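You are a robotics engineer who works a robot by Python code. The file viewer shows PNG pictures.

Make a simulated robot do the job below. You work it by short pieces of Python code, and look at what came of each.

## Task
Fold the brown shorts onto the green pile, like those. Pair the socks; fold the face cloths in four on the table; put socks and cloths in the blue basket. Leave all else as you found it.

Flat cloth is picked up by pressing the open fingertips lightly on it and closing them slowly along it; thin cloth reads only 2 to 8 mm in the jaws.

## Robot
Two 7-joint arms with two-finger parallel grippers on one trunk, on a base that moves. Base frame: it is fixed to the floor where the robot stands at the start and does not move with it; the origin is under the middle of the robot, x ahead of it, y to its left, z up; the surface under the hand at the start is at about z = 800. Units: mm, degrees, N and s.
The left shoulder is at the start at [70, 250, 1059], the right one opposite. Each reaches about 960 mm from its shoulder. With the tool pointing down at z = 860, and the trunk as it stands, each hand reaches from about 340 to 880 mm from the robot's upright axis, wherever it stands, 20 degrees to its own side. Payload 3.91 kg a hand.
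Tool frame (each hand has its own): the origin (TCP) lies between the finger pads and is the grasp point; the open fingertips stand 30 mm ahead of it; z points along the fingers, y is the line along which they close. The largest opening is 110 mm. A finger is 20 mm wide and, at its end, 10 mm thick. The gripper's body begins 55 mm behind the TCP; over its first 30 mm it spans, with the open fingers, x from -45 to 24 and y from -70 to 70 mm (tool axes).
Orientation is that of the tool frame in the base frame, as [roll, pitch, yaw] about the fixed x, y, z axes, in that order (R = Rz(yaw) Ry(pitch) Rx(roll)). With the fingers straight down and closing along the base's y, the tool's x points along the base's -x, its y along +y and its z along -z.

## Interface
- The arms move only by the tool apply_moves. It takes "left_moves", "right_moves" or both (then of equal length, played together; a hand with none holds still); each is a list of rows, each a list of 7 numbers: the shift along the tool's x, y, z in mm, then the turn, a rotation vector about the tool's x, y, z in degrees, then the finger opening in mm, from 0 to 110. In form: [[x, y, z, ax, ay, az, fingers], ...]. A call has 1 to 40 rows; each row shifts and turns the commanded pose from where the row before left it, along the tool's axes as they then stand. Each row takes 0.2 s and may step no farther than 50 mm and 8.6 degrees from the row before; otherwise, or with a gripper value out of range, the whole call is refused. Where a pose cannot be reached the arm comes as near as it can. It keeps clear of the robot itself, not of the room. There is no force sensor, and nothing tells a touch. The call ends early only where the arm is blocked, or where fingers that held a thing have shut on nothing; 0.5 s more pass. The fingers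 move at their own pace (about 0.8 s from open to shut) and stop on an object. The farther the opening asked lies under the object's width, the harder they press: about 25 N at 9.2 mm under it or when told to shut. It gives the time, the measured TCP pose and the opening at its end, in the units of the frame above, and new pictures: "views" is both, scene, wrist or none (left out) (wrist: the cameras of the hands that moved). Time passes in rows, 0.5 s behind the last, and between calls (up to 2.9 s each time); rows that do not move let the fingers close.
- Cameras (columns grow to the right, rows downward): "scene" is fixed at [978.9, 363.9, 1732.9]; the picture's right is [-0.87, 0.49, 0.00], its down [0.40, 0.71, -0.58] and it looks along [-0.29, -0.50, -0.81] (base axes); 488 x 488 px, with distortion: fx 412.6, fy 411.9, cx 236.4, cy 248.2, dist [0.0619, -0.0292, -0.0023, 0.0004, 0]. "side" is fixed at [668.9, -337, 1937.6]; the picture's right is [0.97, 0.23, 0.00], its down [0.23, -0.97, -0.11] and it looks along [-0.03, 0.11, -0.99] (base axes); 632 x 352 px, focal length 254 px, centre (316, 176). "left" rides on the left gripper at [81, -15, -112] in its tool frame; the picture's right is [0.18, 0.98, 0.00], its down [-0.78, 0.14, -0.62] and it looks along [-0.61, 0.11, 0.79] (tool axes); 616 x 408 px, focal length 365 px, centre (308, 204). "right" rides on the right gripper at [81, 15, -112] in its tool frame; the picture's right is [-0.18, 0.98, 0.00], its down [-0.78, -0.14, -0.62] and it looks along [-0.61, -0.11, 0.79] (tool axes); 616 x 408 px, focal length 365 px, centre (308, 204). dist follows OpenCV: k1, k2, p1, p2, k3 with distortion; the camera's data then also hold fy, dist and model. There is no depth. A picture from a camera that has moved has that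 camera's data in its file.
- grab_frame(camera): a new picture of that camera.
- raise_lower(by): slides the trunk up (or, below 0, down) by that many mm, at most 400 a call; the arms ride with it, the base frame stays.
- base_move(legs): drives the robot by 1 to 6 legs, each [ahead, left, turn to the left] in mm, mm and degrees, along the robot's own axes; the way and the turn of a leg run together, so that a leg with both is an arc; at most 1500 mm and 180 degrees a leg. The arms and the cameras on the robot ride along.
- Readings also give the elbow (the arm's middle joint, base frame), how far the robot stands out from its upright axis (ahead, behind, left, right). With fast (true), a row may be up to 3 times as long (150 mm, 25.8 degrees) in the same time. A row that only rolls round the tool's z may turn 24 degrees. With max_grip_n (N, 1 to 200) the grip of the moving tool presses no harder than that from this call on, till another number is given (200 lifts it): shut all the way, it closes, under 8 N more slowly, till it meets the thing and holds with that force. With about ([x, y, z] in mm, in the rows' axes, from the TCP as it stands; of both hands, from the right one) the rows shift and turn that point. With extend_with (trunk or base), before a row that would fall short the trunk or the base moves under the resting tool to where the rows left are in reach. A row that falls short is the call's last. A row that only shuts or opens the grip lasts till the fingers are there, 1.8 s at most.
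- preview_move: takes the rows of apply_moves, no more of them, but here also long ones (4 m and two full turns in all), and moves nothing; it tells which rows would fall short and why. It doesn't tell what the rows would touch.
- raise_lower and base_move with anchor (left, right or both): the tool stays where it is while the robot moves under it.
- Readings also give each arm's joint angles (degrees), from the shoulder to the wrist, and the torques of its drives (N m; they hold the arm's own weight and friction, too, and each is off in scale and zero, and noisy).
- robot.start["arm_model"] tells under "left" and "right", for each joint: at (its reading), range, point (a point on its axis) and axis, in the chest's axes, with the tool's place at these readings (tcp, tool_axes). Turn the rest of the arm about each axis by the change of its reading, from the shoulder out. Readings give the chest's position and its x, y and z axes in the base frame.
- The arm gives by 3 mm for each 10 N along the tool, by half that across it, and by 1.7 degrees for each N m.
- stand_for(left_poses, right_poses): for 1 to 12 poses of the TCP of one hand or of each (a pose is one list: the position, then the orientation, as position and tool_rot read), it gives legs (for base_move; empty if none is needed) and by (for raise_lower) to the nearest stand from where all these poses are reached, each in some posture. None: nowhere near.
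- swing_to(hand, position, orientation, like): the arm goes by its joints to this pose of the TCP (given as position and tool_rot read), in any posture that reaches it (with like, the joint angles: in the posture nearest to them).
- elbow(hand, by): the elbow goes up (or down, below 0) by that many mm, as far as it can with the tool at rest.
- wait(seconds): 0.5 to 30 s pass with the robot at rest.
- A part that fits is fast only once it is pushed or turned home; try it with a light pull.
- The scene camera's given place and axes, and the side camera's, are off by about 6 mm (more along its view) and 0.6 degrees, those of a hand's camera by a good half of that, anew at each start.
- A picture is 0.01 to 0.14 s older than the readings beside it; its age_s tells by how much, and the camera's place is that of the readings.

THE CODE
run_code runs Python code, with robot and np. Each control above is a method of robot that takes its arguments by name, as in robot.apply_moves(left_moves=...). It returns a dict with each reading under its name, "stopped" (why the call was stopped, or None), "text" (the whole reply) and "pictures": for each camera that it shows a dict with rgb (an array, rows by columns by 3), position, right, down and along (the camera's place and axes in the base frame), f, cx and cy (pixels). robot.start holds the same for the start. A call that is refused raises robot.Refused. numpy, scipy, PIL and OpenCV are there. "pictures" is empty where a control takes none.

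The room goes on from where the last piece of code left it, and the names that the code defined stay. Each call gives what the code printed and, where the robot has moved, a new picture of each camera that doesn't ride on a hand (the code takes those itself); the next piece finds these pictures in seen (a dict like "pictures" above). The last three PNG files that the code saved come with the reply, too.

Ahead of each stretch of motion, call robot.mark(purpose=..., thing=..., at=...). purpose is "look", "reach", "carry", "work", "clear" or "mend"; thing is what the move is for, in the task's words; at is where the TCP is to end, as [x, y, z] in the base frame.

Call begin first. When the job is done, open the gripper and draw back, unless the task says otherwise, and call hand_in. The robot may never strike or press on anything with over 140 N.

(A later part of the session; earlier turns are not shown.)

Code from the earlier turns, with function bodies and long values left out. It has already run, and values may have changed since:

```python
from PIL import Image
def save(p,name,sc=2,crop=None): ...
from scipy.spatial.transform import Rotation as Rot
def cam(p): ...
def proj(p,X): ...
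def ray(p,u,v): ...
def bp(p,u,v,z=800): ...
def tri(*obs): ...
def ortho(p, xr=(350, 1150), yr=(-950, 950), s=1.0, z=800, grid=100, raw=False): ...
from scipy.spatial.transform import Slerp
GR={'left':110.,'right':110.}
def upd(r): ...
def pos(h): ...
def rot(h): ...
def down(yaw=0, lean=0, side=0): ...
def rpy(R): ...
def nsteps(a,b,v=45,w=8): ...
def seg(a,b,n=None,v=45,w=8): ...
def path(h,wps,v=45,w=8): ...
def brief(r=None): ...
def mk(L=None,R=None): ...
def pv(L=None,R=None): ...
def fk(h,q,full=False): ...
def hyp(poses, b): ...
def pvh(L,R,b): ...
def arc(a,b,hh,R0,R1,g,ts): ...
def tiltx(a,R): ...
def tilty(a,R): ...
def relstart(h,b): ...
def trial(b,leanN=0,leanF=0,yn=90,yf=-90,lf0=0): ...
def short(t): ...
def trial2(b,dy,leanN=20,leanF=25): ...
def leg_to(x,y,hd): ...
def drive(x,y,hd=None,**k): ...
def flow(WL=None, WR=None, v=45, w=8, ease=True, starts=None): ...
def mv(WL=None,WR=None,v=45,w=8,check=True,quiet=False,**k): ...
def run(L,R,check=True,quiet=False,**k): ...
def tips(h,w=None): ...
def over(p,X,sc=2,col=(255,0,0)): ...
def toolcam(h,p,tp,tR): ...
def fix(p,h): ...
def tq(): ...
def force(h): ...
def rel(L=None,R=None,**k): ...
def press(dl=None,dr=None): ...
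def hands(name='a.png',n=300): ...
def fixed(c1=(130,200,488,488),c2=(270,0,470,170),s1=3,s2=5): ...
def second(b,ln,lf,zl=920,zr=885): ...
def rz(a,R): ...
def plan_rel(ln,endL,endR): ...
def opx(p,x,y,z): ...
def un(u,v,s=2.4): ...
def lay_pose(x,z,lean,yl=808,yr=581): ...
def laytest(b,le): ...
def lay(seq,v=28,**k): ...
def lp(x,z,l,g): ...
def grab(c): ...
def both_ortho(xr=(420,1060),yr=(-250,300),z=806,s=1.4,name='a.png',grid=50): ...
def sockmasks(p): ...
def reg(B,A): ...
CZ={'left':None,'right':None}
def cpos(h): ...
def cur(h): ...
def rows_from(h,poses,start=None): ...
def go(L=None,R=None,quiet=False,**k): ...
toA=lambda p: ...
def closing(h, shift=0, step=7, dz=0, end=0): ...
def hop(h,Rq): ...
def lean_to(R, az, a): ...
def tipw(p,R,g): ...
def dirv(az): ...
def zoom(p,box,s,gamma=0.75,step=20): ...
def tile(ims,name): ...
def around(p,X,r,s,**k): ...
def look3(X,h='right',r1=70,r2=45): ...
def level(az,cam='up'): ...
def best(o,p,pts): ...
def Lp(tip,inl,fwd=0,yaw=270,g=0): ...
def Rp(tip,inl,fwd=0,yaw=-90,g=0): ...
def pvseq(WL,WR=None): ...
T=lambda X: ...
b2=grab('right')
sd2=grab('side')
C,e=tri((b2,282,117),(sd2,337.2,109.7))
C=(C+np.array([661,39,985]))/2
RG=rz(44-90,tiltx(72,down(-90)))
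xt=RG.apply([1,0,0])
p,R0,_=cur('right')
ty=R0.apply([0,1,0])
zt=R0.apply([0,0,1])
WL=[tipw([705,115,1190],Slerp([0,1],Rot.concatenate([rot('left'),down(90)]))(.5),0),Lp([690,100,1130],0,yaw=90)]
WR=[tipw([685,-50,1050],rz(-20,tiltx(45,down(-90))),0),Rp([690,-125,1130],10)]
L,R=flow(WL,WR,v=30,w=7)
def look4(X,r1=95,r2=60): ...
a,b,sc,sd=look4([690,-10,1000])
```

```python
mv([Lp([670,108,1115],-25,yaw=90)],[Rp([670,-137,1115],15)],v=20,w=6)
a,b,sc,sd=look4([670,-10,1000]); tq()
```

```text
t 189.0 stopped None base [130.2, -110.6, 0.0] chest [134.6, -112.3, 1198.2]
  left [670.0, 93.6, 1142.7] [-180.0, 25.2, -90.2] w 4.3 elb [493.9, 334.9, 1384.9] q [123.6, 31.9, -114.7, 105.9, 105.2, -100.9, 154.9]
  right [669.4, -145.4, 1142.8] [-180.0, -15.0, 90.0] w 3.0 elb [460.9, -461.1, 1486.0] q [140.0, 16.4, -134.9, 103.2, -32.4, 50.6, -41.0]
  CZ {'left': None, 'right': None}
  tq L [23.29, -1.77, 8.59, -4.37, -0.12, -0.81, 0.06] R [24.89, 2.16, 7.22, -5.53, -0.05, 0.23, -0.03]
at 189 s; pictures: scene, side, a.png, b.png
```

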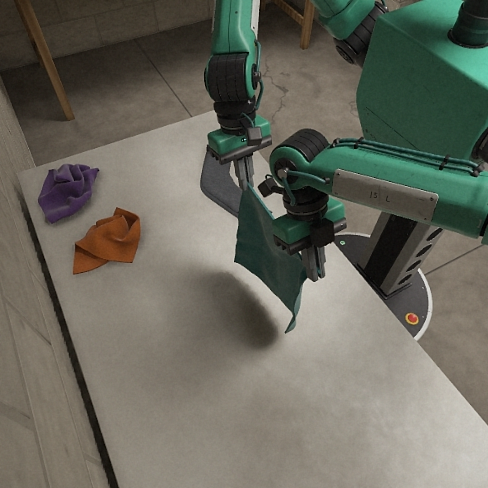

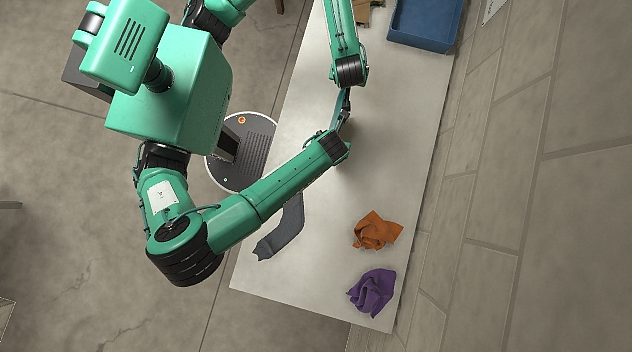

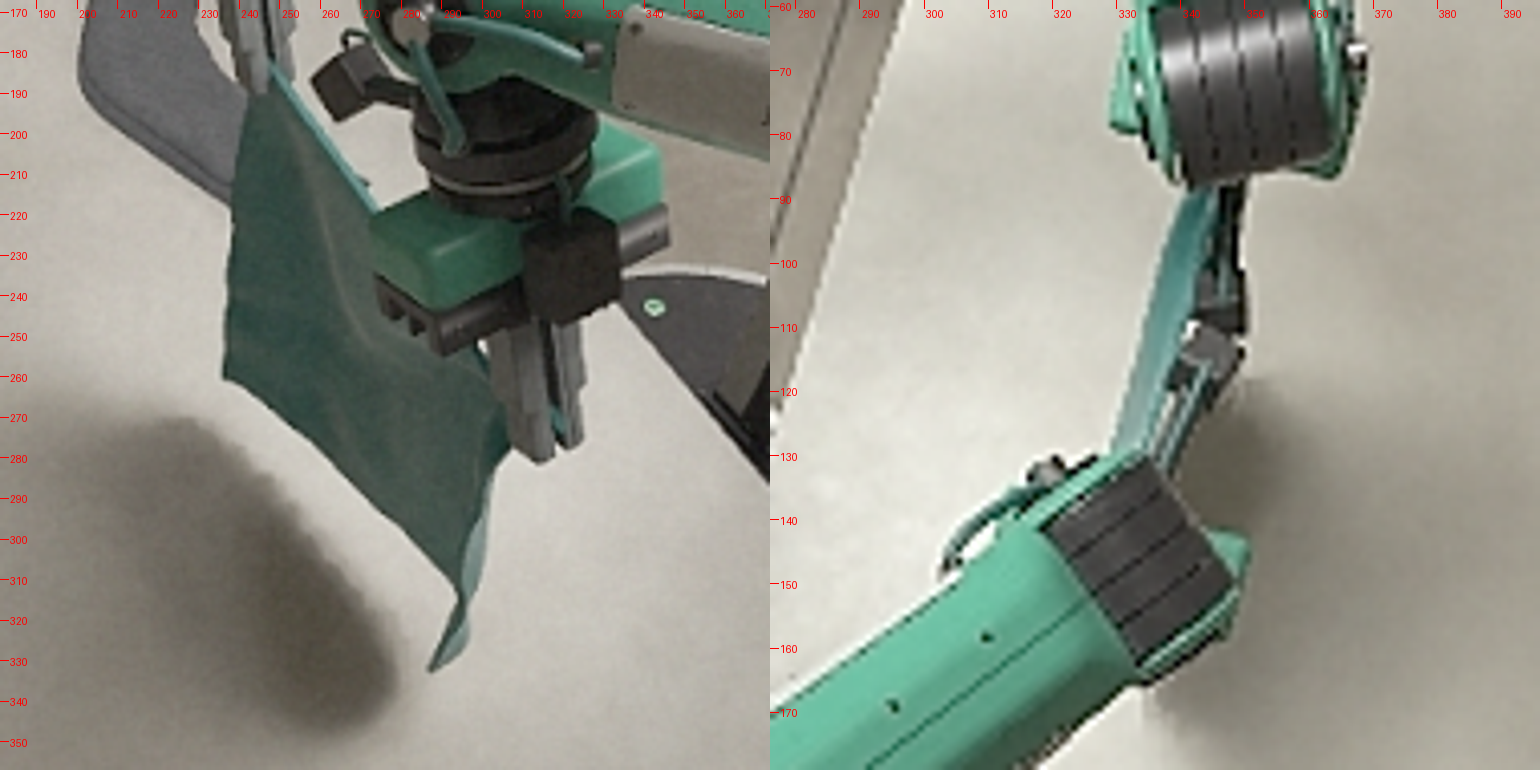

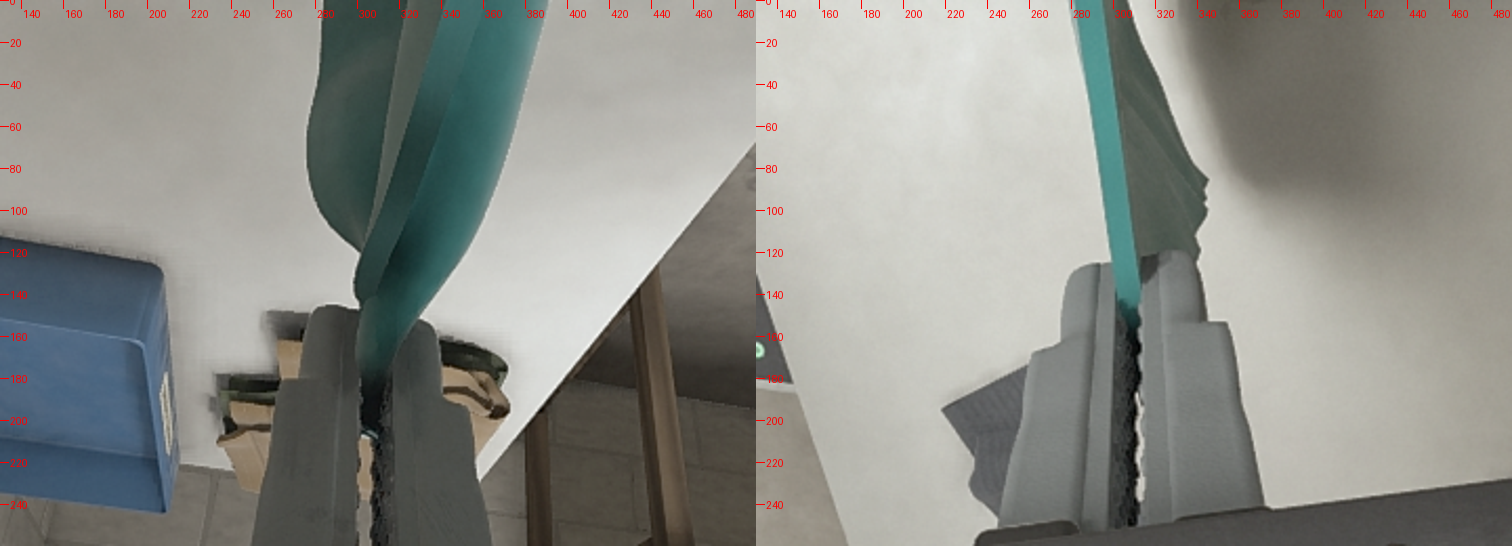

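```python
brief()
print(GR, CZ)
```

```text
t 189.0 stopped None base [130.2, -110.6, 0.0] chest [134.6, -112.3, 1198.2]
  left [670.0, 93.6, 1142.7] [-180.0, 25.2, -90.2] w 4.3 elb [493.9, 334.9, 1384.9] q [123.6, 31.9, -114.7, 105.9, 105.2, -100.9, 154.9]
  right [669.4, -145.4, 1142.8] [-180.0, -15.0, 90.0] w 3.0 elb [460.9, -461.1, 1486.0] q [140.0, 16.4, -134.9, 103.2, -32.4, 50.6, -41.0]
{'left': 0.0, 'right': 0.0} {'left': None, 'right': None}
at 189 s; pictures: none, as the robot has not moved
```

```python
a,b,sc,sd=look4([670,-15,980],r1=130,r2=80)
save(sc,'c.png',2)
```

```text
at 191 s; pictures: a.png, b.png, c.png
```

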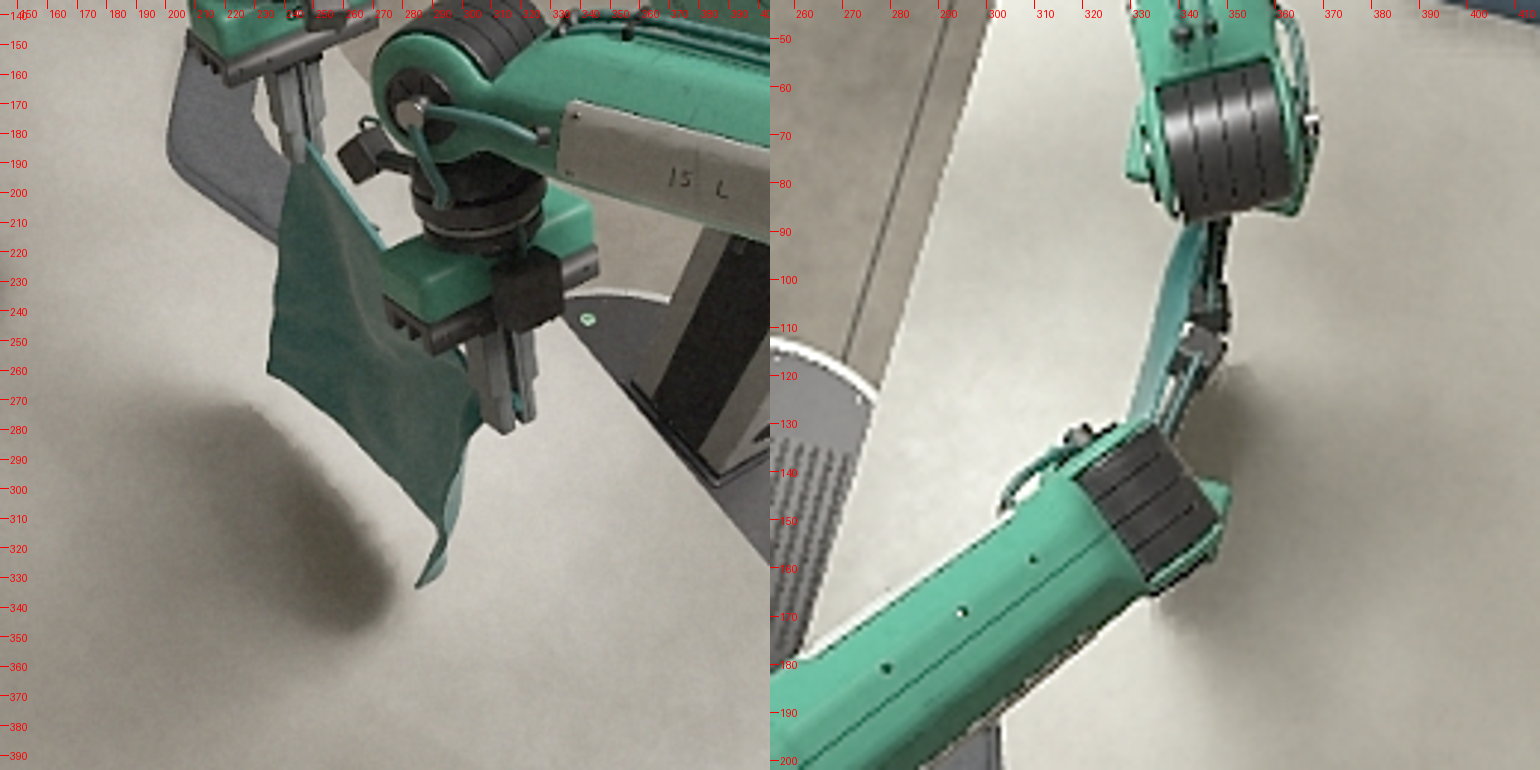

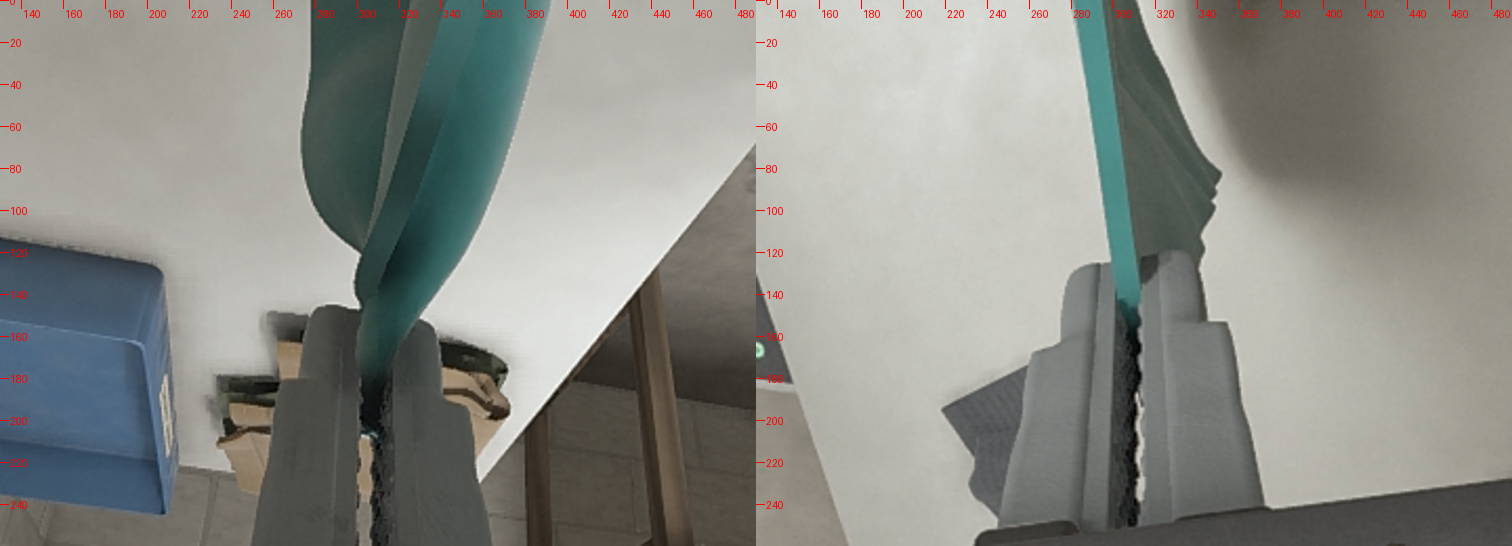

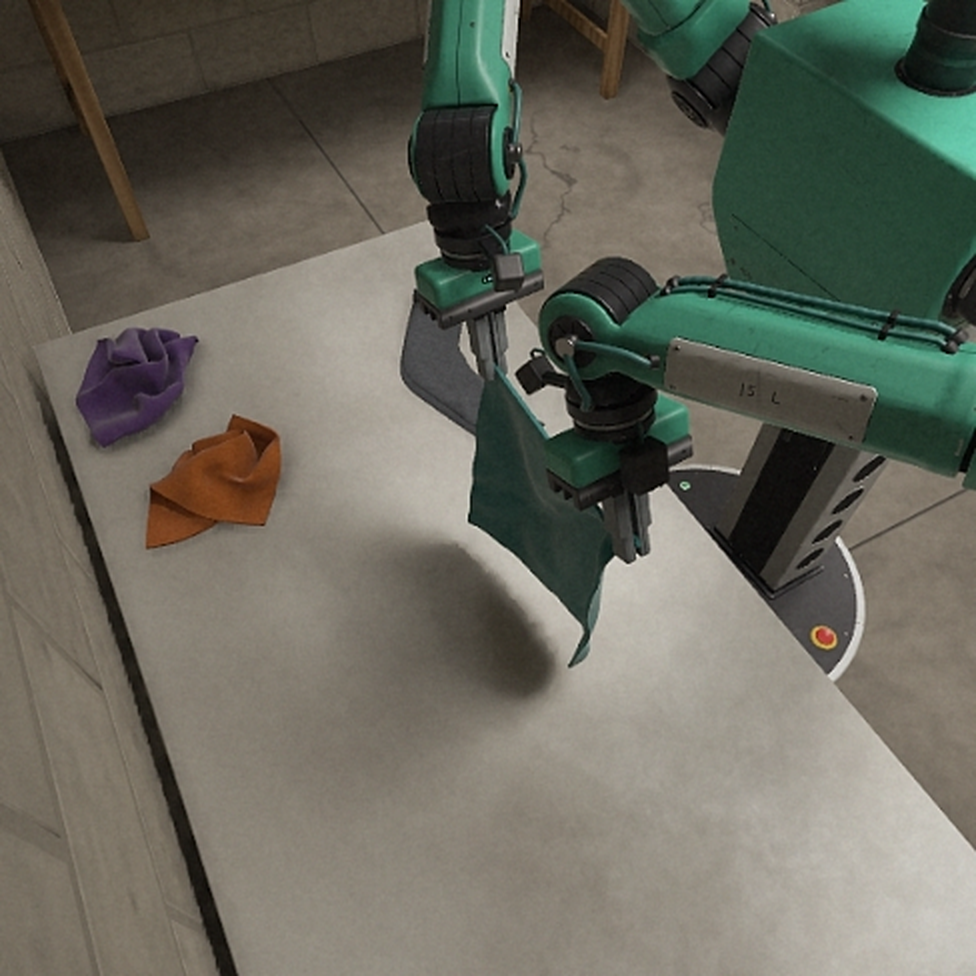

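```python
print(bp(sc,284,333,850),bp(sc,235,261,857))
def ZL(x,z,inl,fwd,g=0,y=108): return Lp([x,y,z],inl,fwd,yaw=90,g=g)
def ZR(x,z,inl,fwd,g=0,y=-137): return Rp([x,y,z],inl,fwd,g=g)
WL=[ZL(655,1072,-20,0),ZL(755,1031,-12,-5),ZL(835,945,-5,0),ZL(700,822,0,20)]
WR=[ZR(655,1072,15,0),ZR(755,1031,12,-5),ZR(835,945,8,0),ZR(700,822,0,25)]
print(pvseq(WL,WR))
```

```text
[694.62503038  82.0927074  850.        ] [ 696.55613205 -138.95013103  857.        ]
every row is in reach
at 191 s; pictures: scene, side
```

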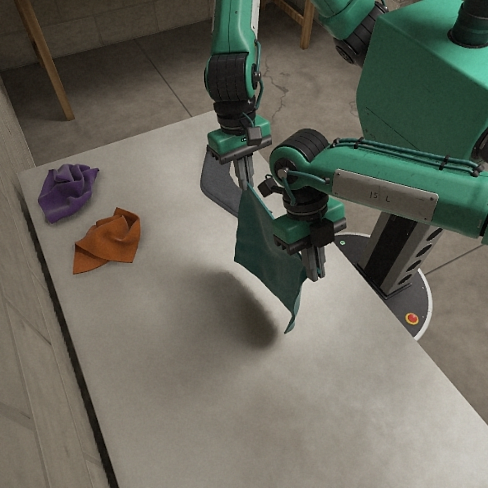

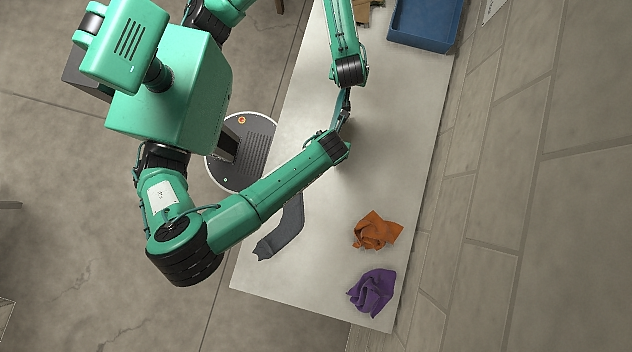

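```python
brief()
robot.mark(purpose="work",thing="teal face cloth",at=[830,-15,975])
WL=[ZL(675,1085,-21,0),ZL(765,1035,-12,-5),ZL(830,950,-5,0)]
WR=[ZR(675,1085,15,0),ZR(765,1035,12,-5),ZR(830,950,8,0)]
mv(WL,WR,v=28,w=6)
a,b,sc,sd=look4([780,-15,860],r1=110,r2=70)
```

```text
t 189.0 stopped None base [130.2, -110.6, 0.0] chest [134.6, -112.3, 1198.2]
  left [670.0, 93.6, 1142.7] [-180.0, 25.2, -90.2] w 4.3 elb [493.9, 334.9, 1384.9] q [123.6, 31.9, -114.7, 105.9, 105.2, -100.9, 154.9]
  right [669.4, -145.4, 1142.8] [-180.0, -15.0, 90.0] w 3.0 elb [460.9, -461.1, 1486.0] q [140.0, 16.4, -134.9, 103.2, -32.4, 50.6, -41.0]
t 193.0 stopped None base [130.2, -110.7, 0.0] chest [135.7, -111.1, 1197.6]
  left [829.8, 105.6, 979.7] [179.8, 5.2, -90.2] w 4.3 elb [550.0, 320.0, 1261.1] q [101.5, 29.6, -113.4, 77.0, 100.2, -78.9, 134.1]
  right [829.3, -138.5, 980.2] [-179.9, -8.5, 90.2] w 3.0 elb [582.2, -414.2, 1305.9] q [107.5, 9.9, -126.2, 70.1, -54.0, 60.8, -44.5]
  CZ {'left': None, 'right': None}
at 193 s; pictures: scene, side, a.png, b.png
```

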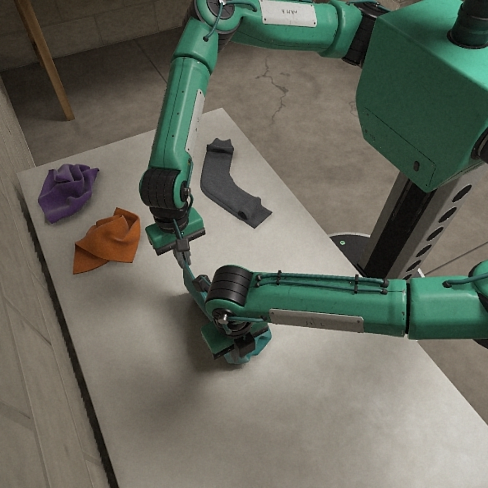

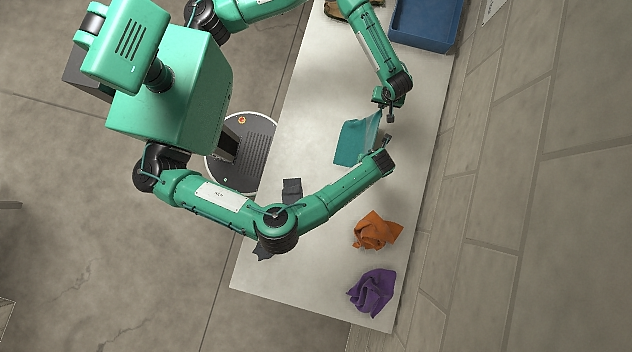

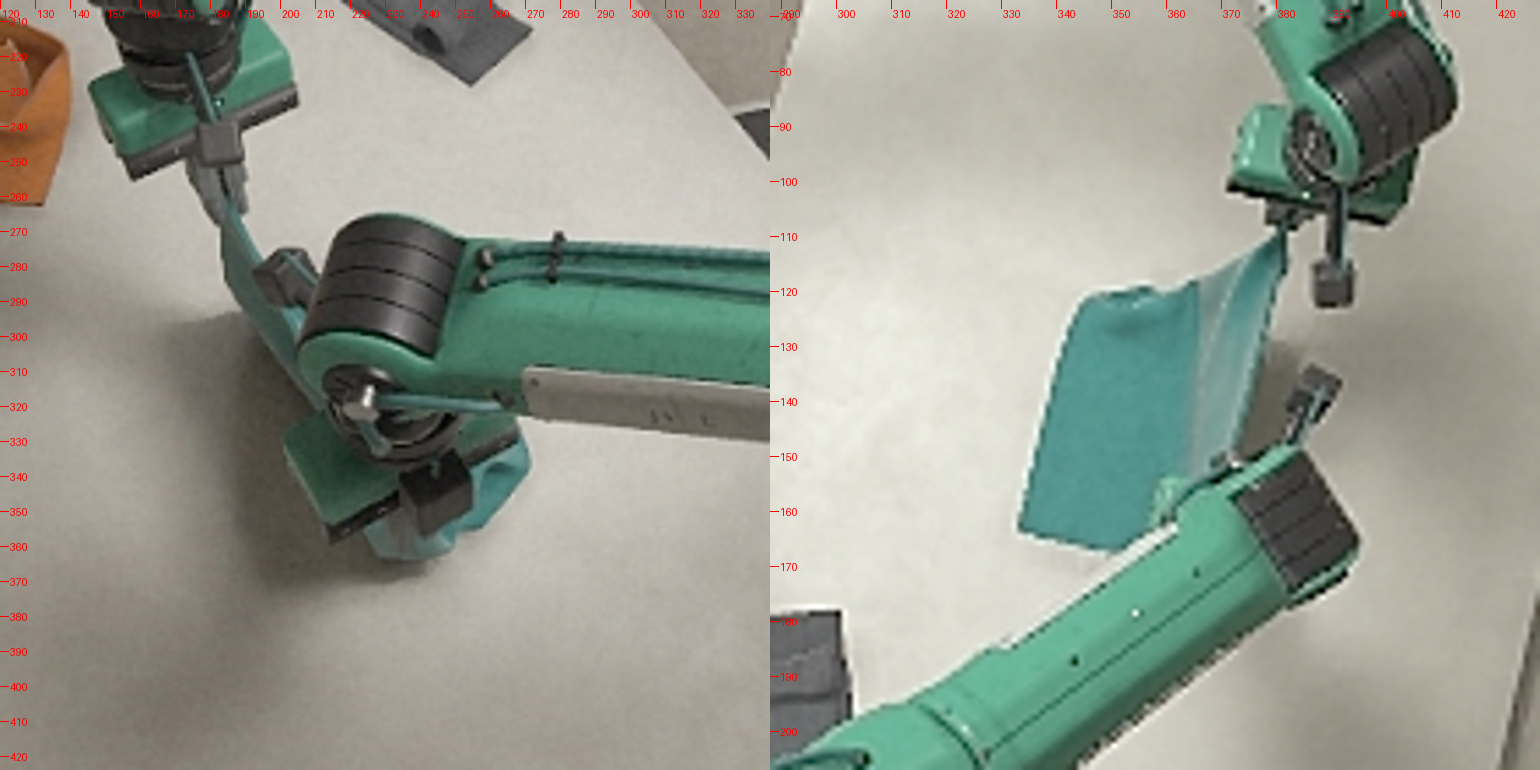

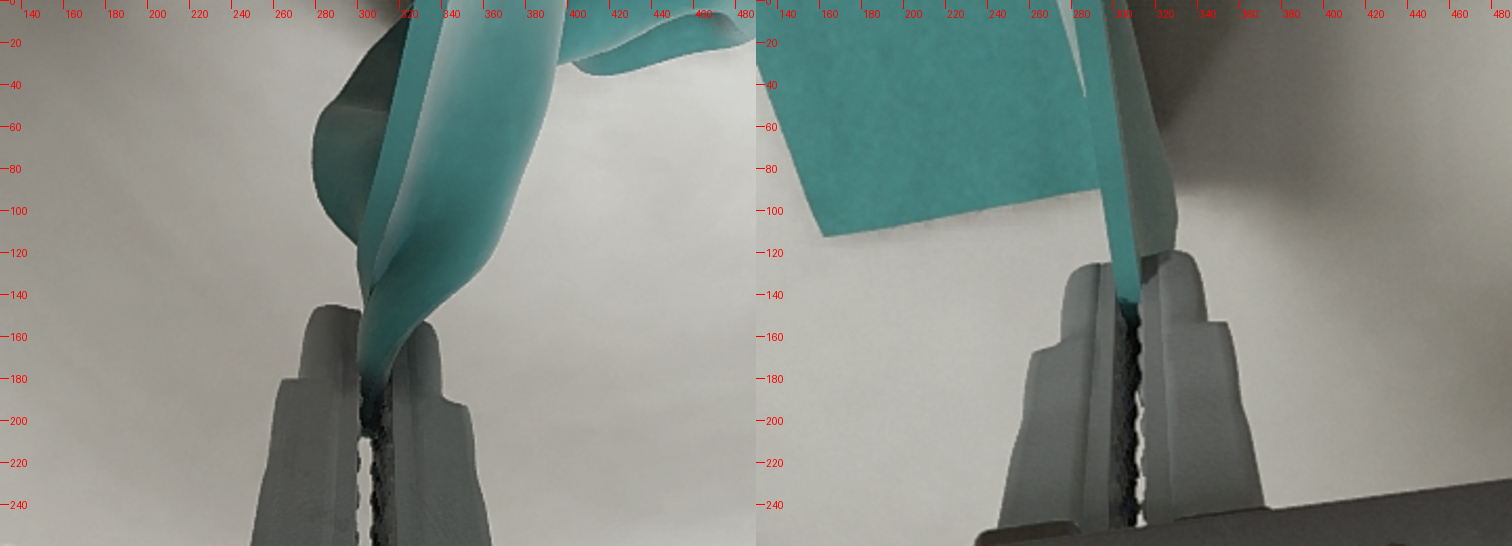

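```python
zoom(a,(200,0,616,220),3.4).save('a.png')
Image.fromarray(np.hstack([ortho(sc,(600,900),(-200,200),2,808,50),ortho(sd,(600,900),(-200,200),2,808,50)])).save('b.png')
Image.fromarray(np.hstack([ortho(a,(600,900),(-200,200),2,808,50),ortho(b,(600,900),(-200,200),2,808,50)])).save('c.png')
```

```text
at 193 s; pictures: a.png, b.png, c.png
```

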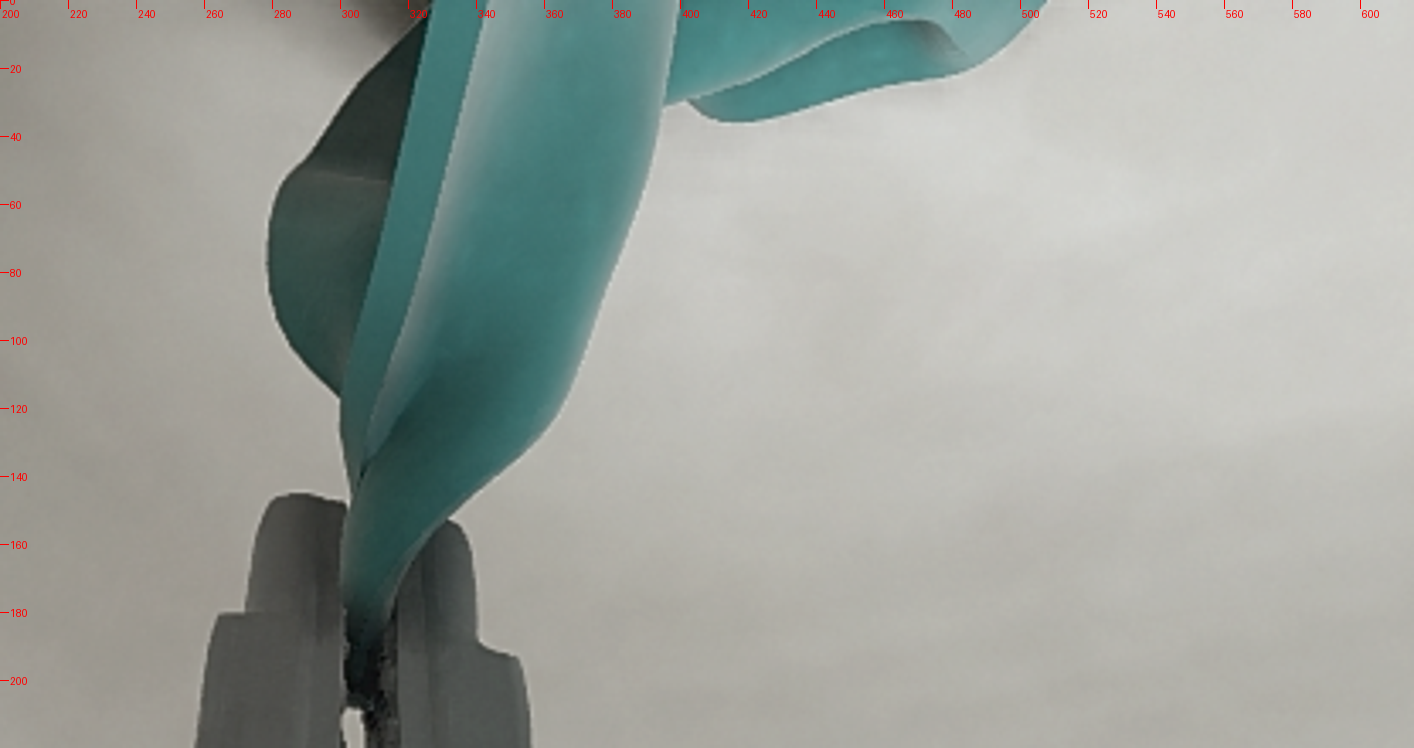

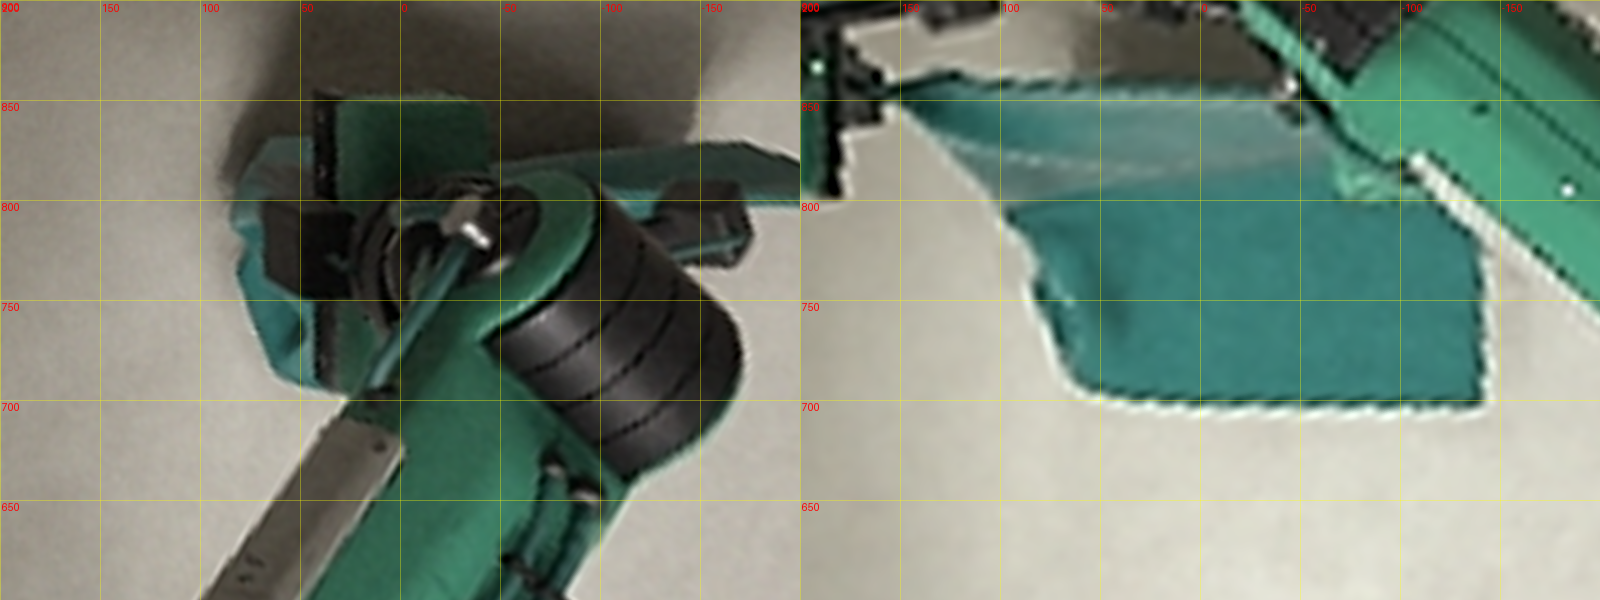

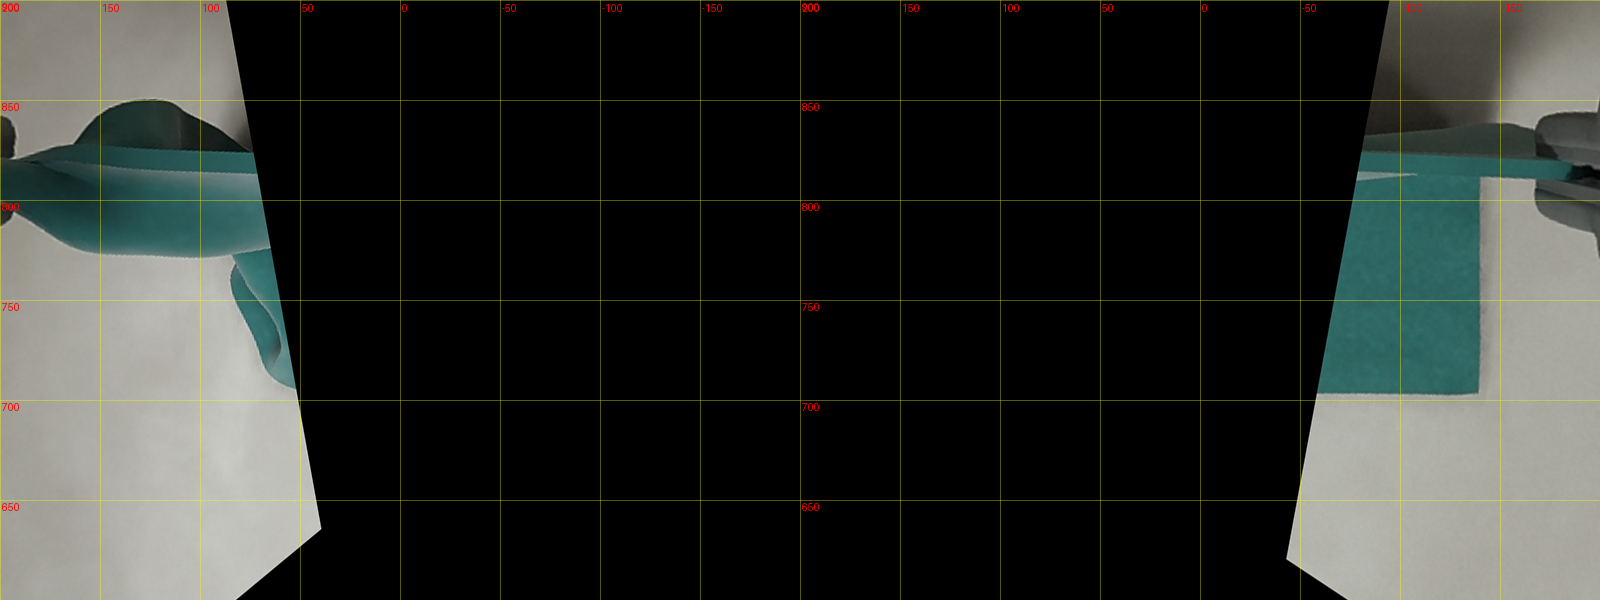

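```python
def NL(x,z,yaw,fwd,g=0,y=106): return tipw([x,y,z],tilty(fwd,down(yaw)),g)
for f in (50,60,70):
    WL=[NL(825,1030,65,f/2),NL(820,1112,42,f),NL(810,1075,42,f),NL(740,1030,42,f),NL(675,945,42,f),NL(740,880,42,f/2),NL(800,815,42,0)]
    WR=[ZR(825,1030,10,5),ZR(820,1112,12,10),ZR(810,1075,12,10),ZR(740,1030,12,20),ZR(675,945,10,20),ZR(740,880,8,0),ZR(800,815,5,-15)]
    print(f,pvseq(WL,WR))
```

```text
50 every row is in reach
60 every row is in reach
70 every row is in reach
at 193 s; pictures: scene, side
```

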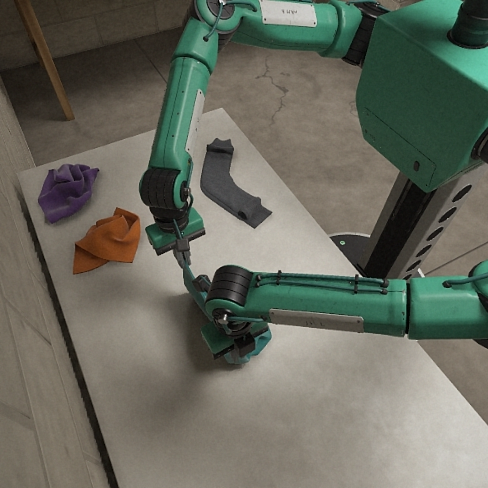

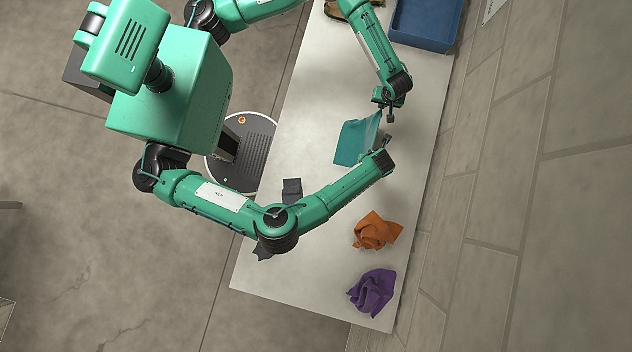

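```python
robot.mark(purpose="mend",thing="teal face cloth",at=[795,-15,1125])
f=62
WL=[NL(825,1030,62,25),NL(820,1108,42,f,y=104)]
WR=[ZR(825,1030,10,5),ZR(820,1108,12,10)]
mv(WL,WR,v=35,w=8)
a,b,sc,sd=look4([820,-15,980],r1=130,r2=80)
tile([zoom(a,(0,0,616,408),1.25),zoom(b,(0,0,616,408),1.25)],'b.png')
```

```text
t 195.8 stopped None base [130.2, -110.6, 0.0] chest [134.8, -111.1, 1198.5]
  left [793.2, 103.9, 1121.7] [-128.5, 40.5, -117.4] w 4.2 elb [459.1, 422.2, 1310.1] q [115.1, 47.6, -117.9, 119.5, 34.4, -62.0, 136.0]
  right [815.3, -141.8, 1135.6] [170.2, -11.4, 92.2] w 2.9 elb [536.9, -451.0, 1397.0] q [122.1, 15.4, -122.3, 79.4, -54.5, 61.3, -40.5]
  CZ {'left': None, 'right': None}
at 196 s; pictures: scene, side, a.png, b.png
```

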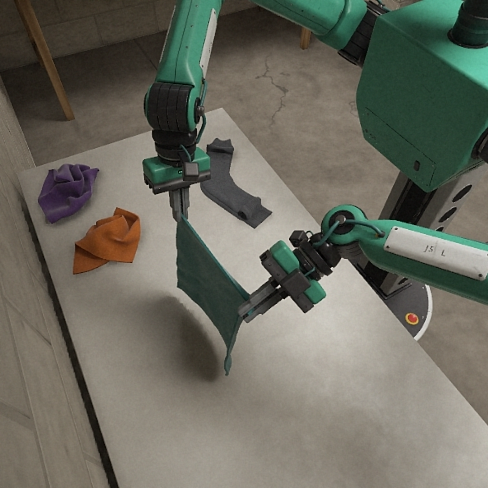

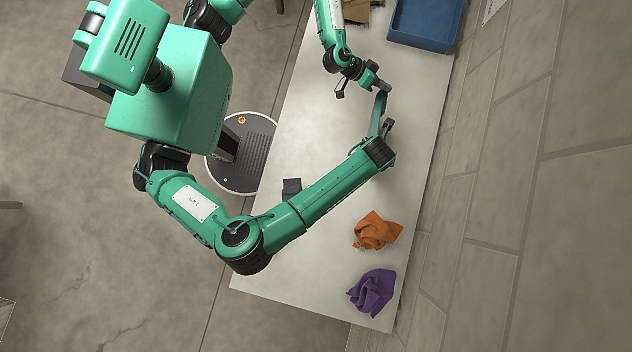

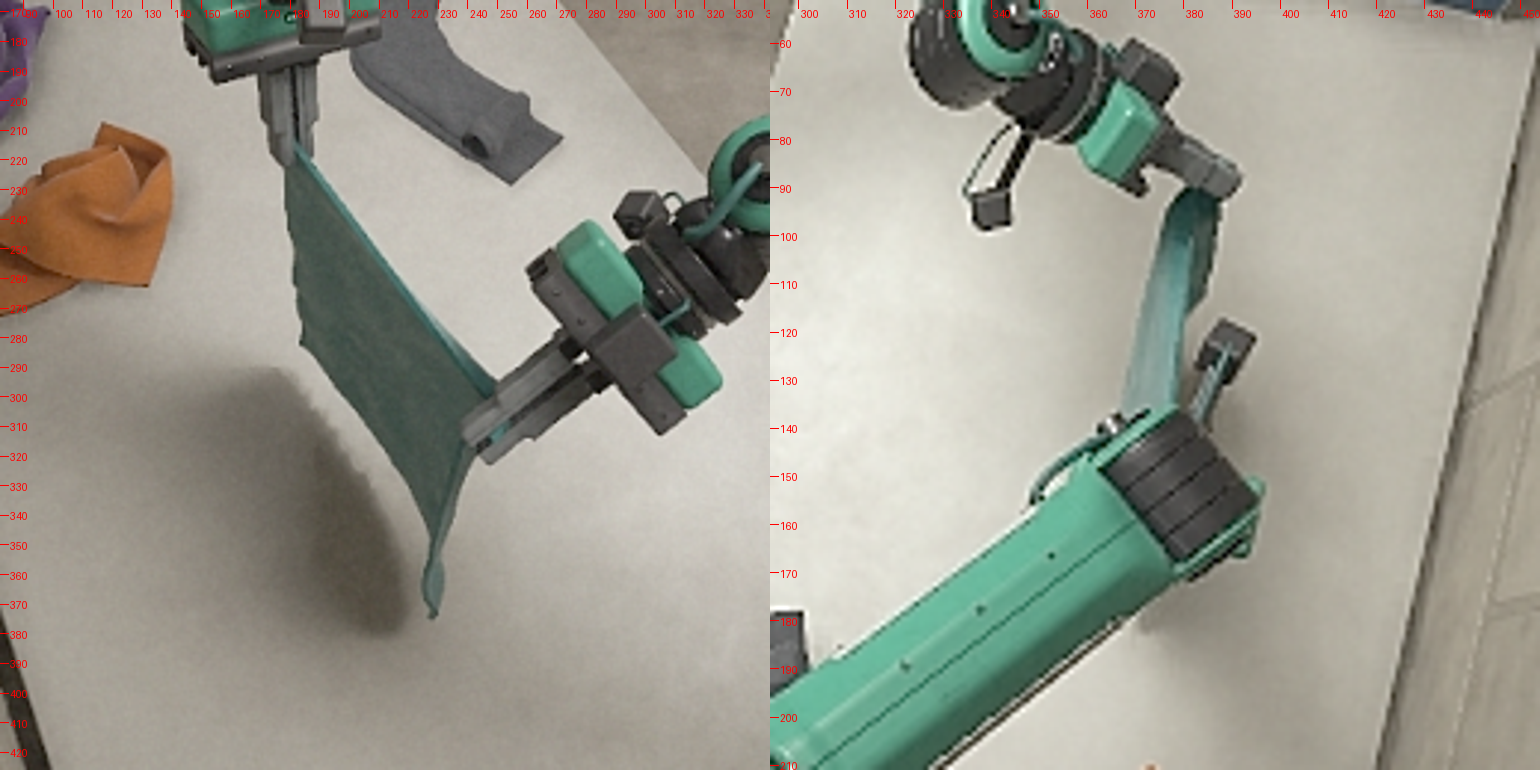

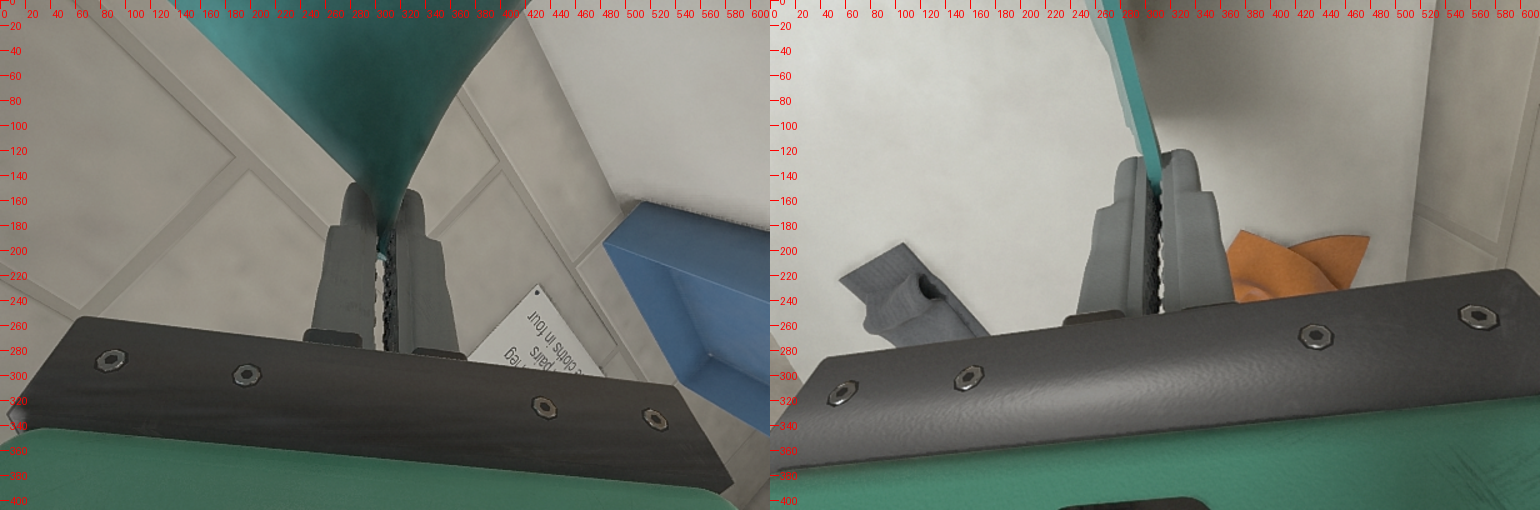

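```python
print(bp(sc,227,374,845),bp(sc,184,282,850))
robot.mark(purpose="work",thing="teal face cloth",at=[650,-15,970])
WL=[NL(805,1075,40,62,y=104),NL(725,1030,40,62,y=104),NL(665,950,40,55,y=104)]
WR=[ZR(805,1075,12,12),ZR(725,1030,12,20),ZR(665,950,10,15)]
mv(WL,WR,v=28,w=6)
a,b,sc,sd=look4([720,-15,860],r1=110,r2=70)
Image.fromarray(np.hstack([ortho(sc,(600,900),(-200,200),2,808,50),ortho(sd,(600,900),(-200,200),2,808,50)])).save('c.png')
```

```text
[850.89395339  98.48261176 845.        ] [ 833.46320518 -151.00262187  850.        ]
t 198.6 stopped None base [130.2, -110.6, 0.0] chest [134.3, -111.4, 1198.3]
  left [642.2, 104.9, 966.4] [-137.2, 39.0, -124.4] w 4.2 elb [447.9, 452.1, 1202.1] q [93.0, 54.0, -119.3, 138.8, 12.8, -77.4, 144.2]
  right [658.1, -141.5, 978.7] [164.6, -9.9, 92.5] w 2.9 elb [545.0, -478.2, 1366.9] q [118.0, 19.3, -127.8, 115.3, -94.1, 44.5, 4.0]
  CZ {'left': None, 'right': None}
at 199 s; pictures: scene, side, a.png, b.png, c.png
```

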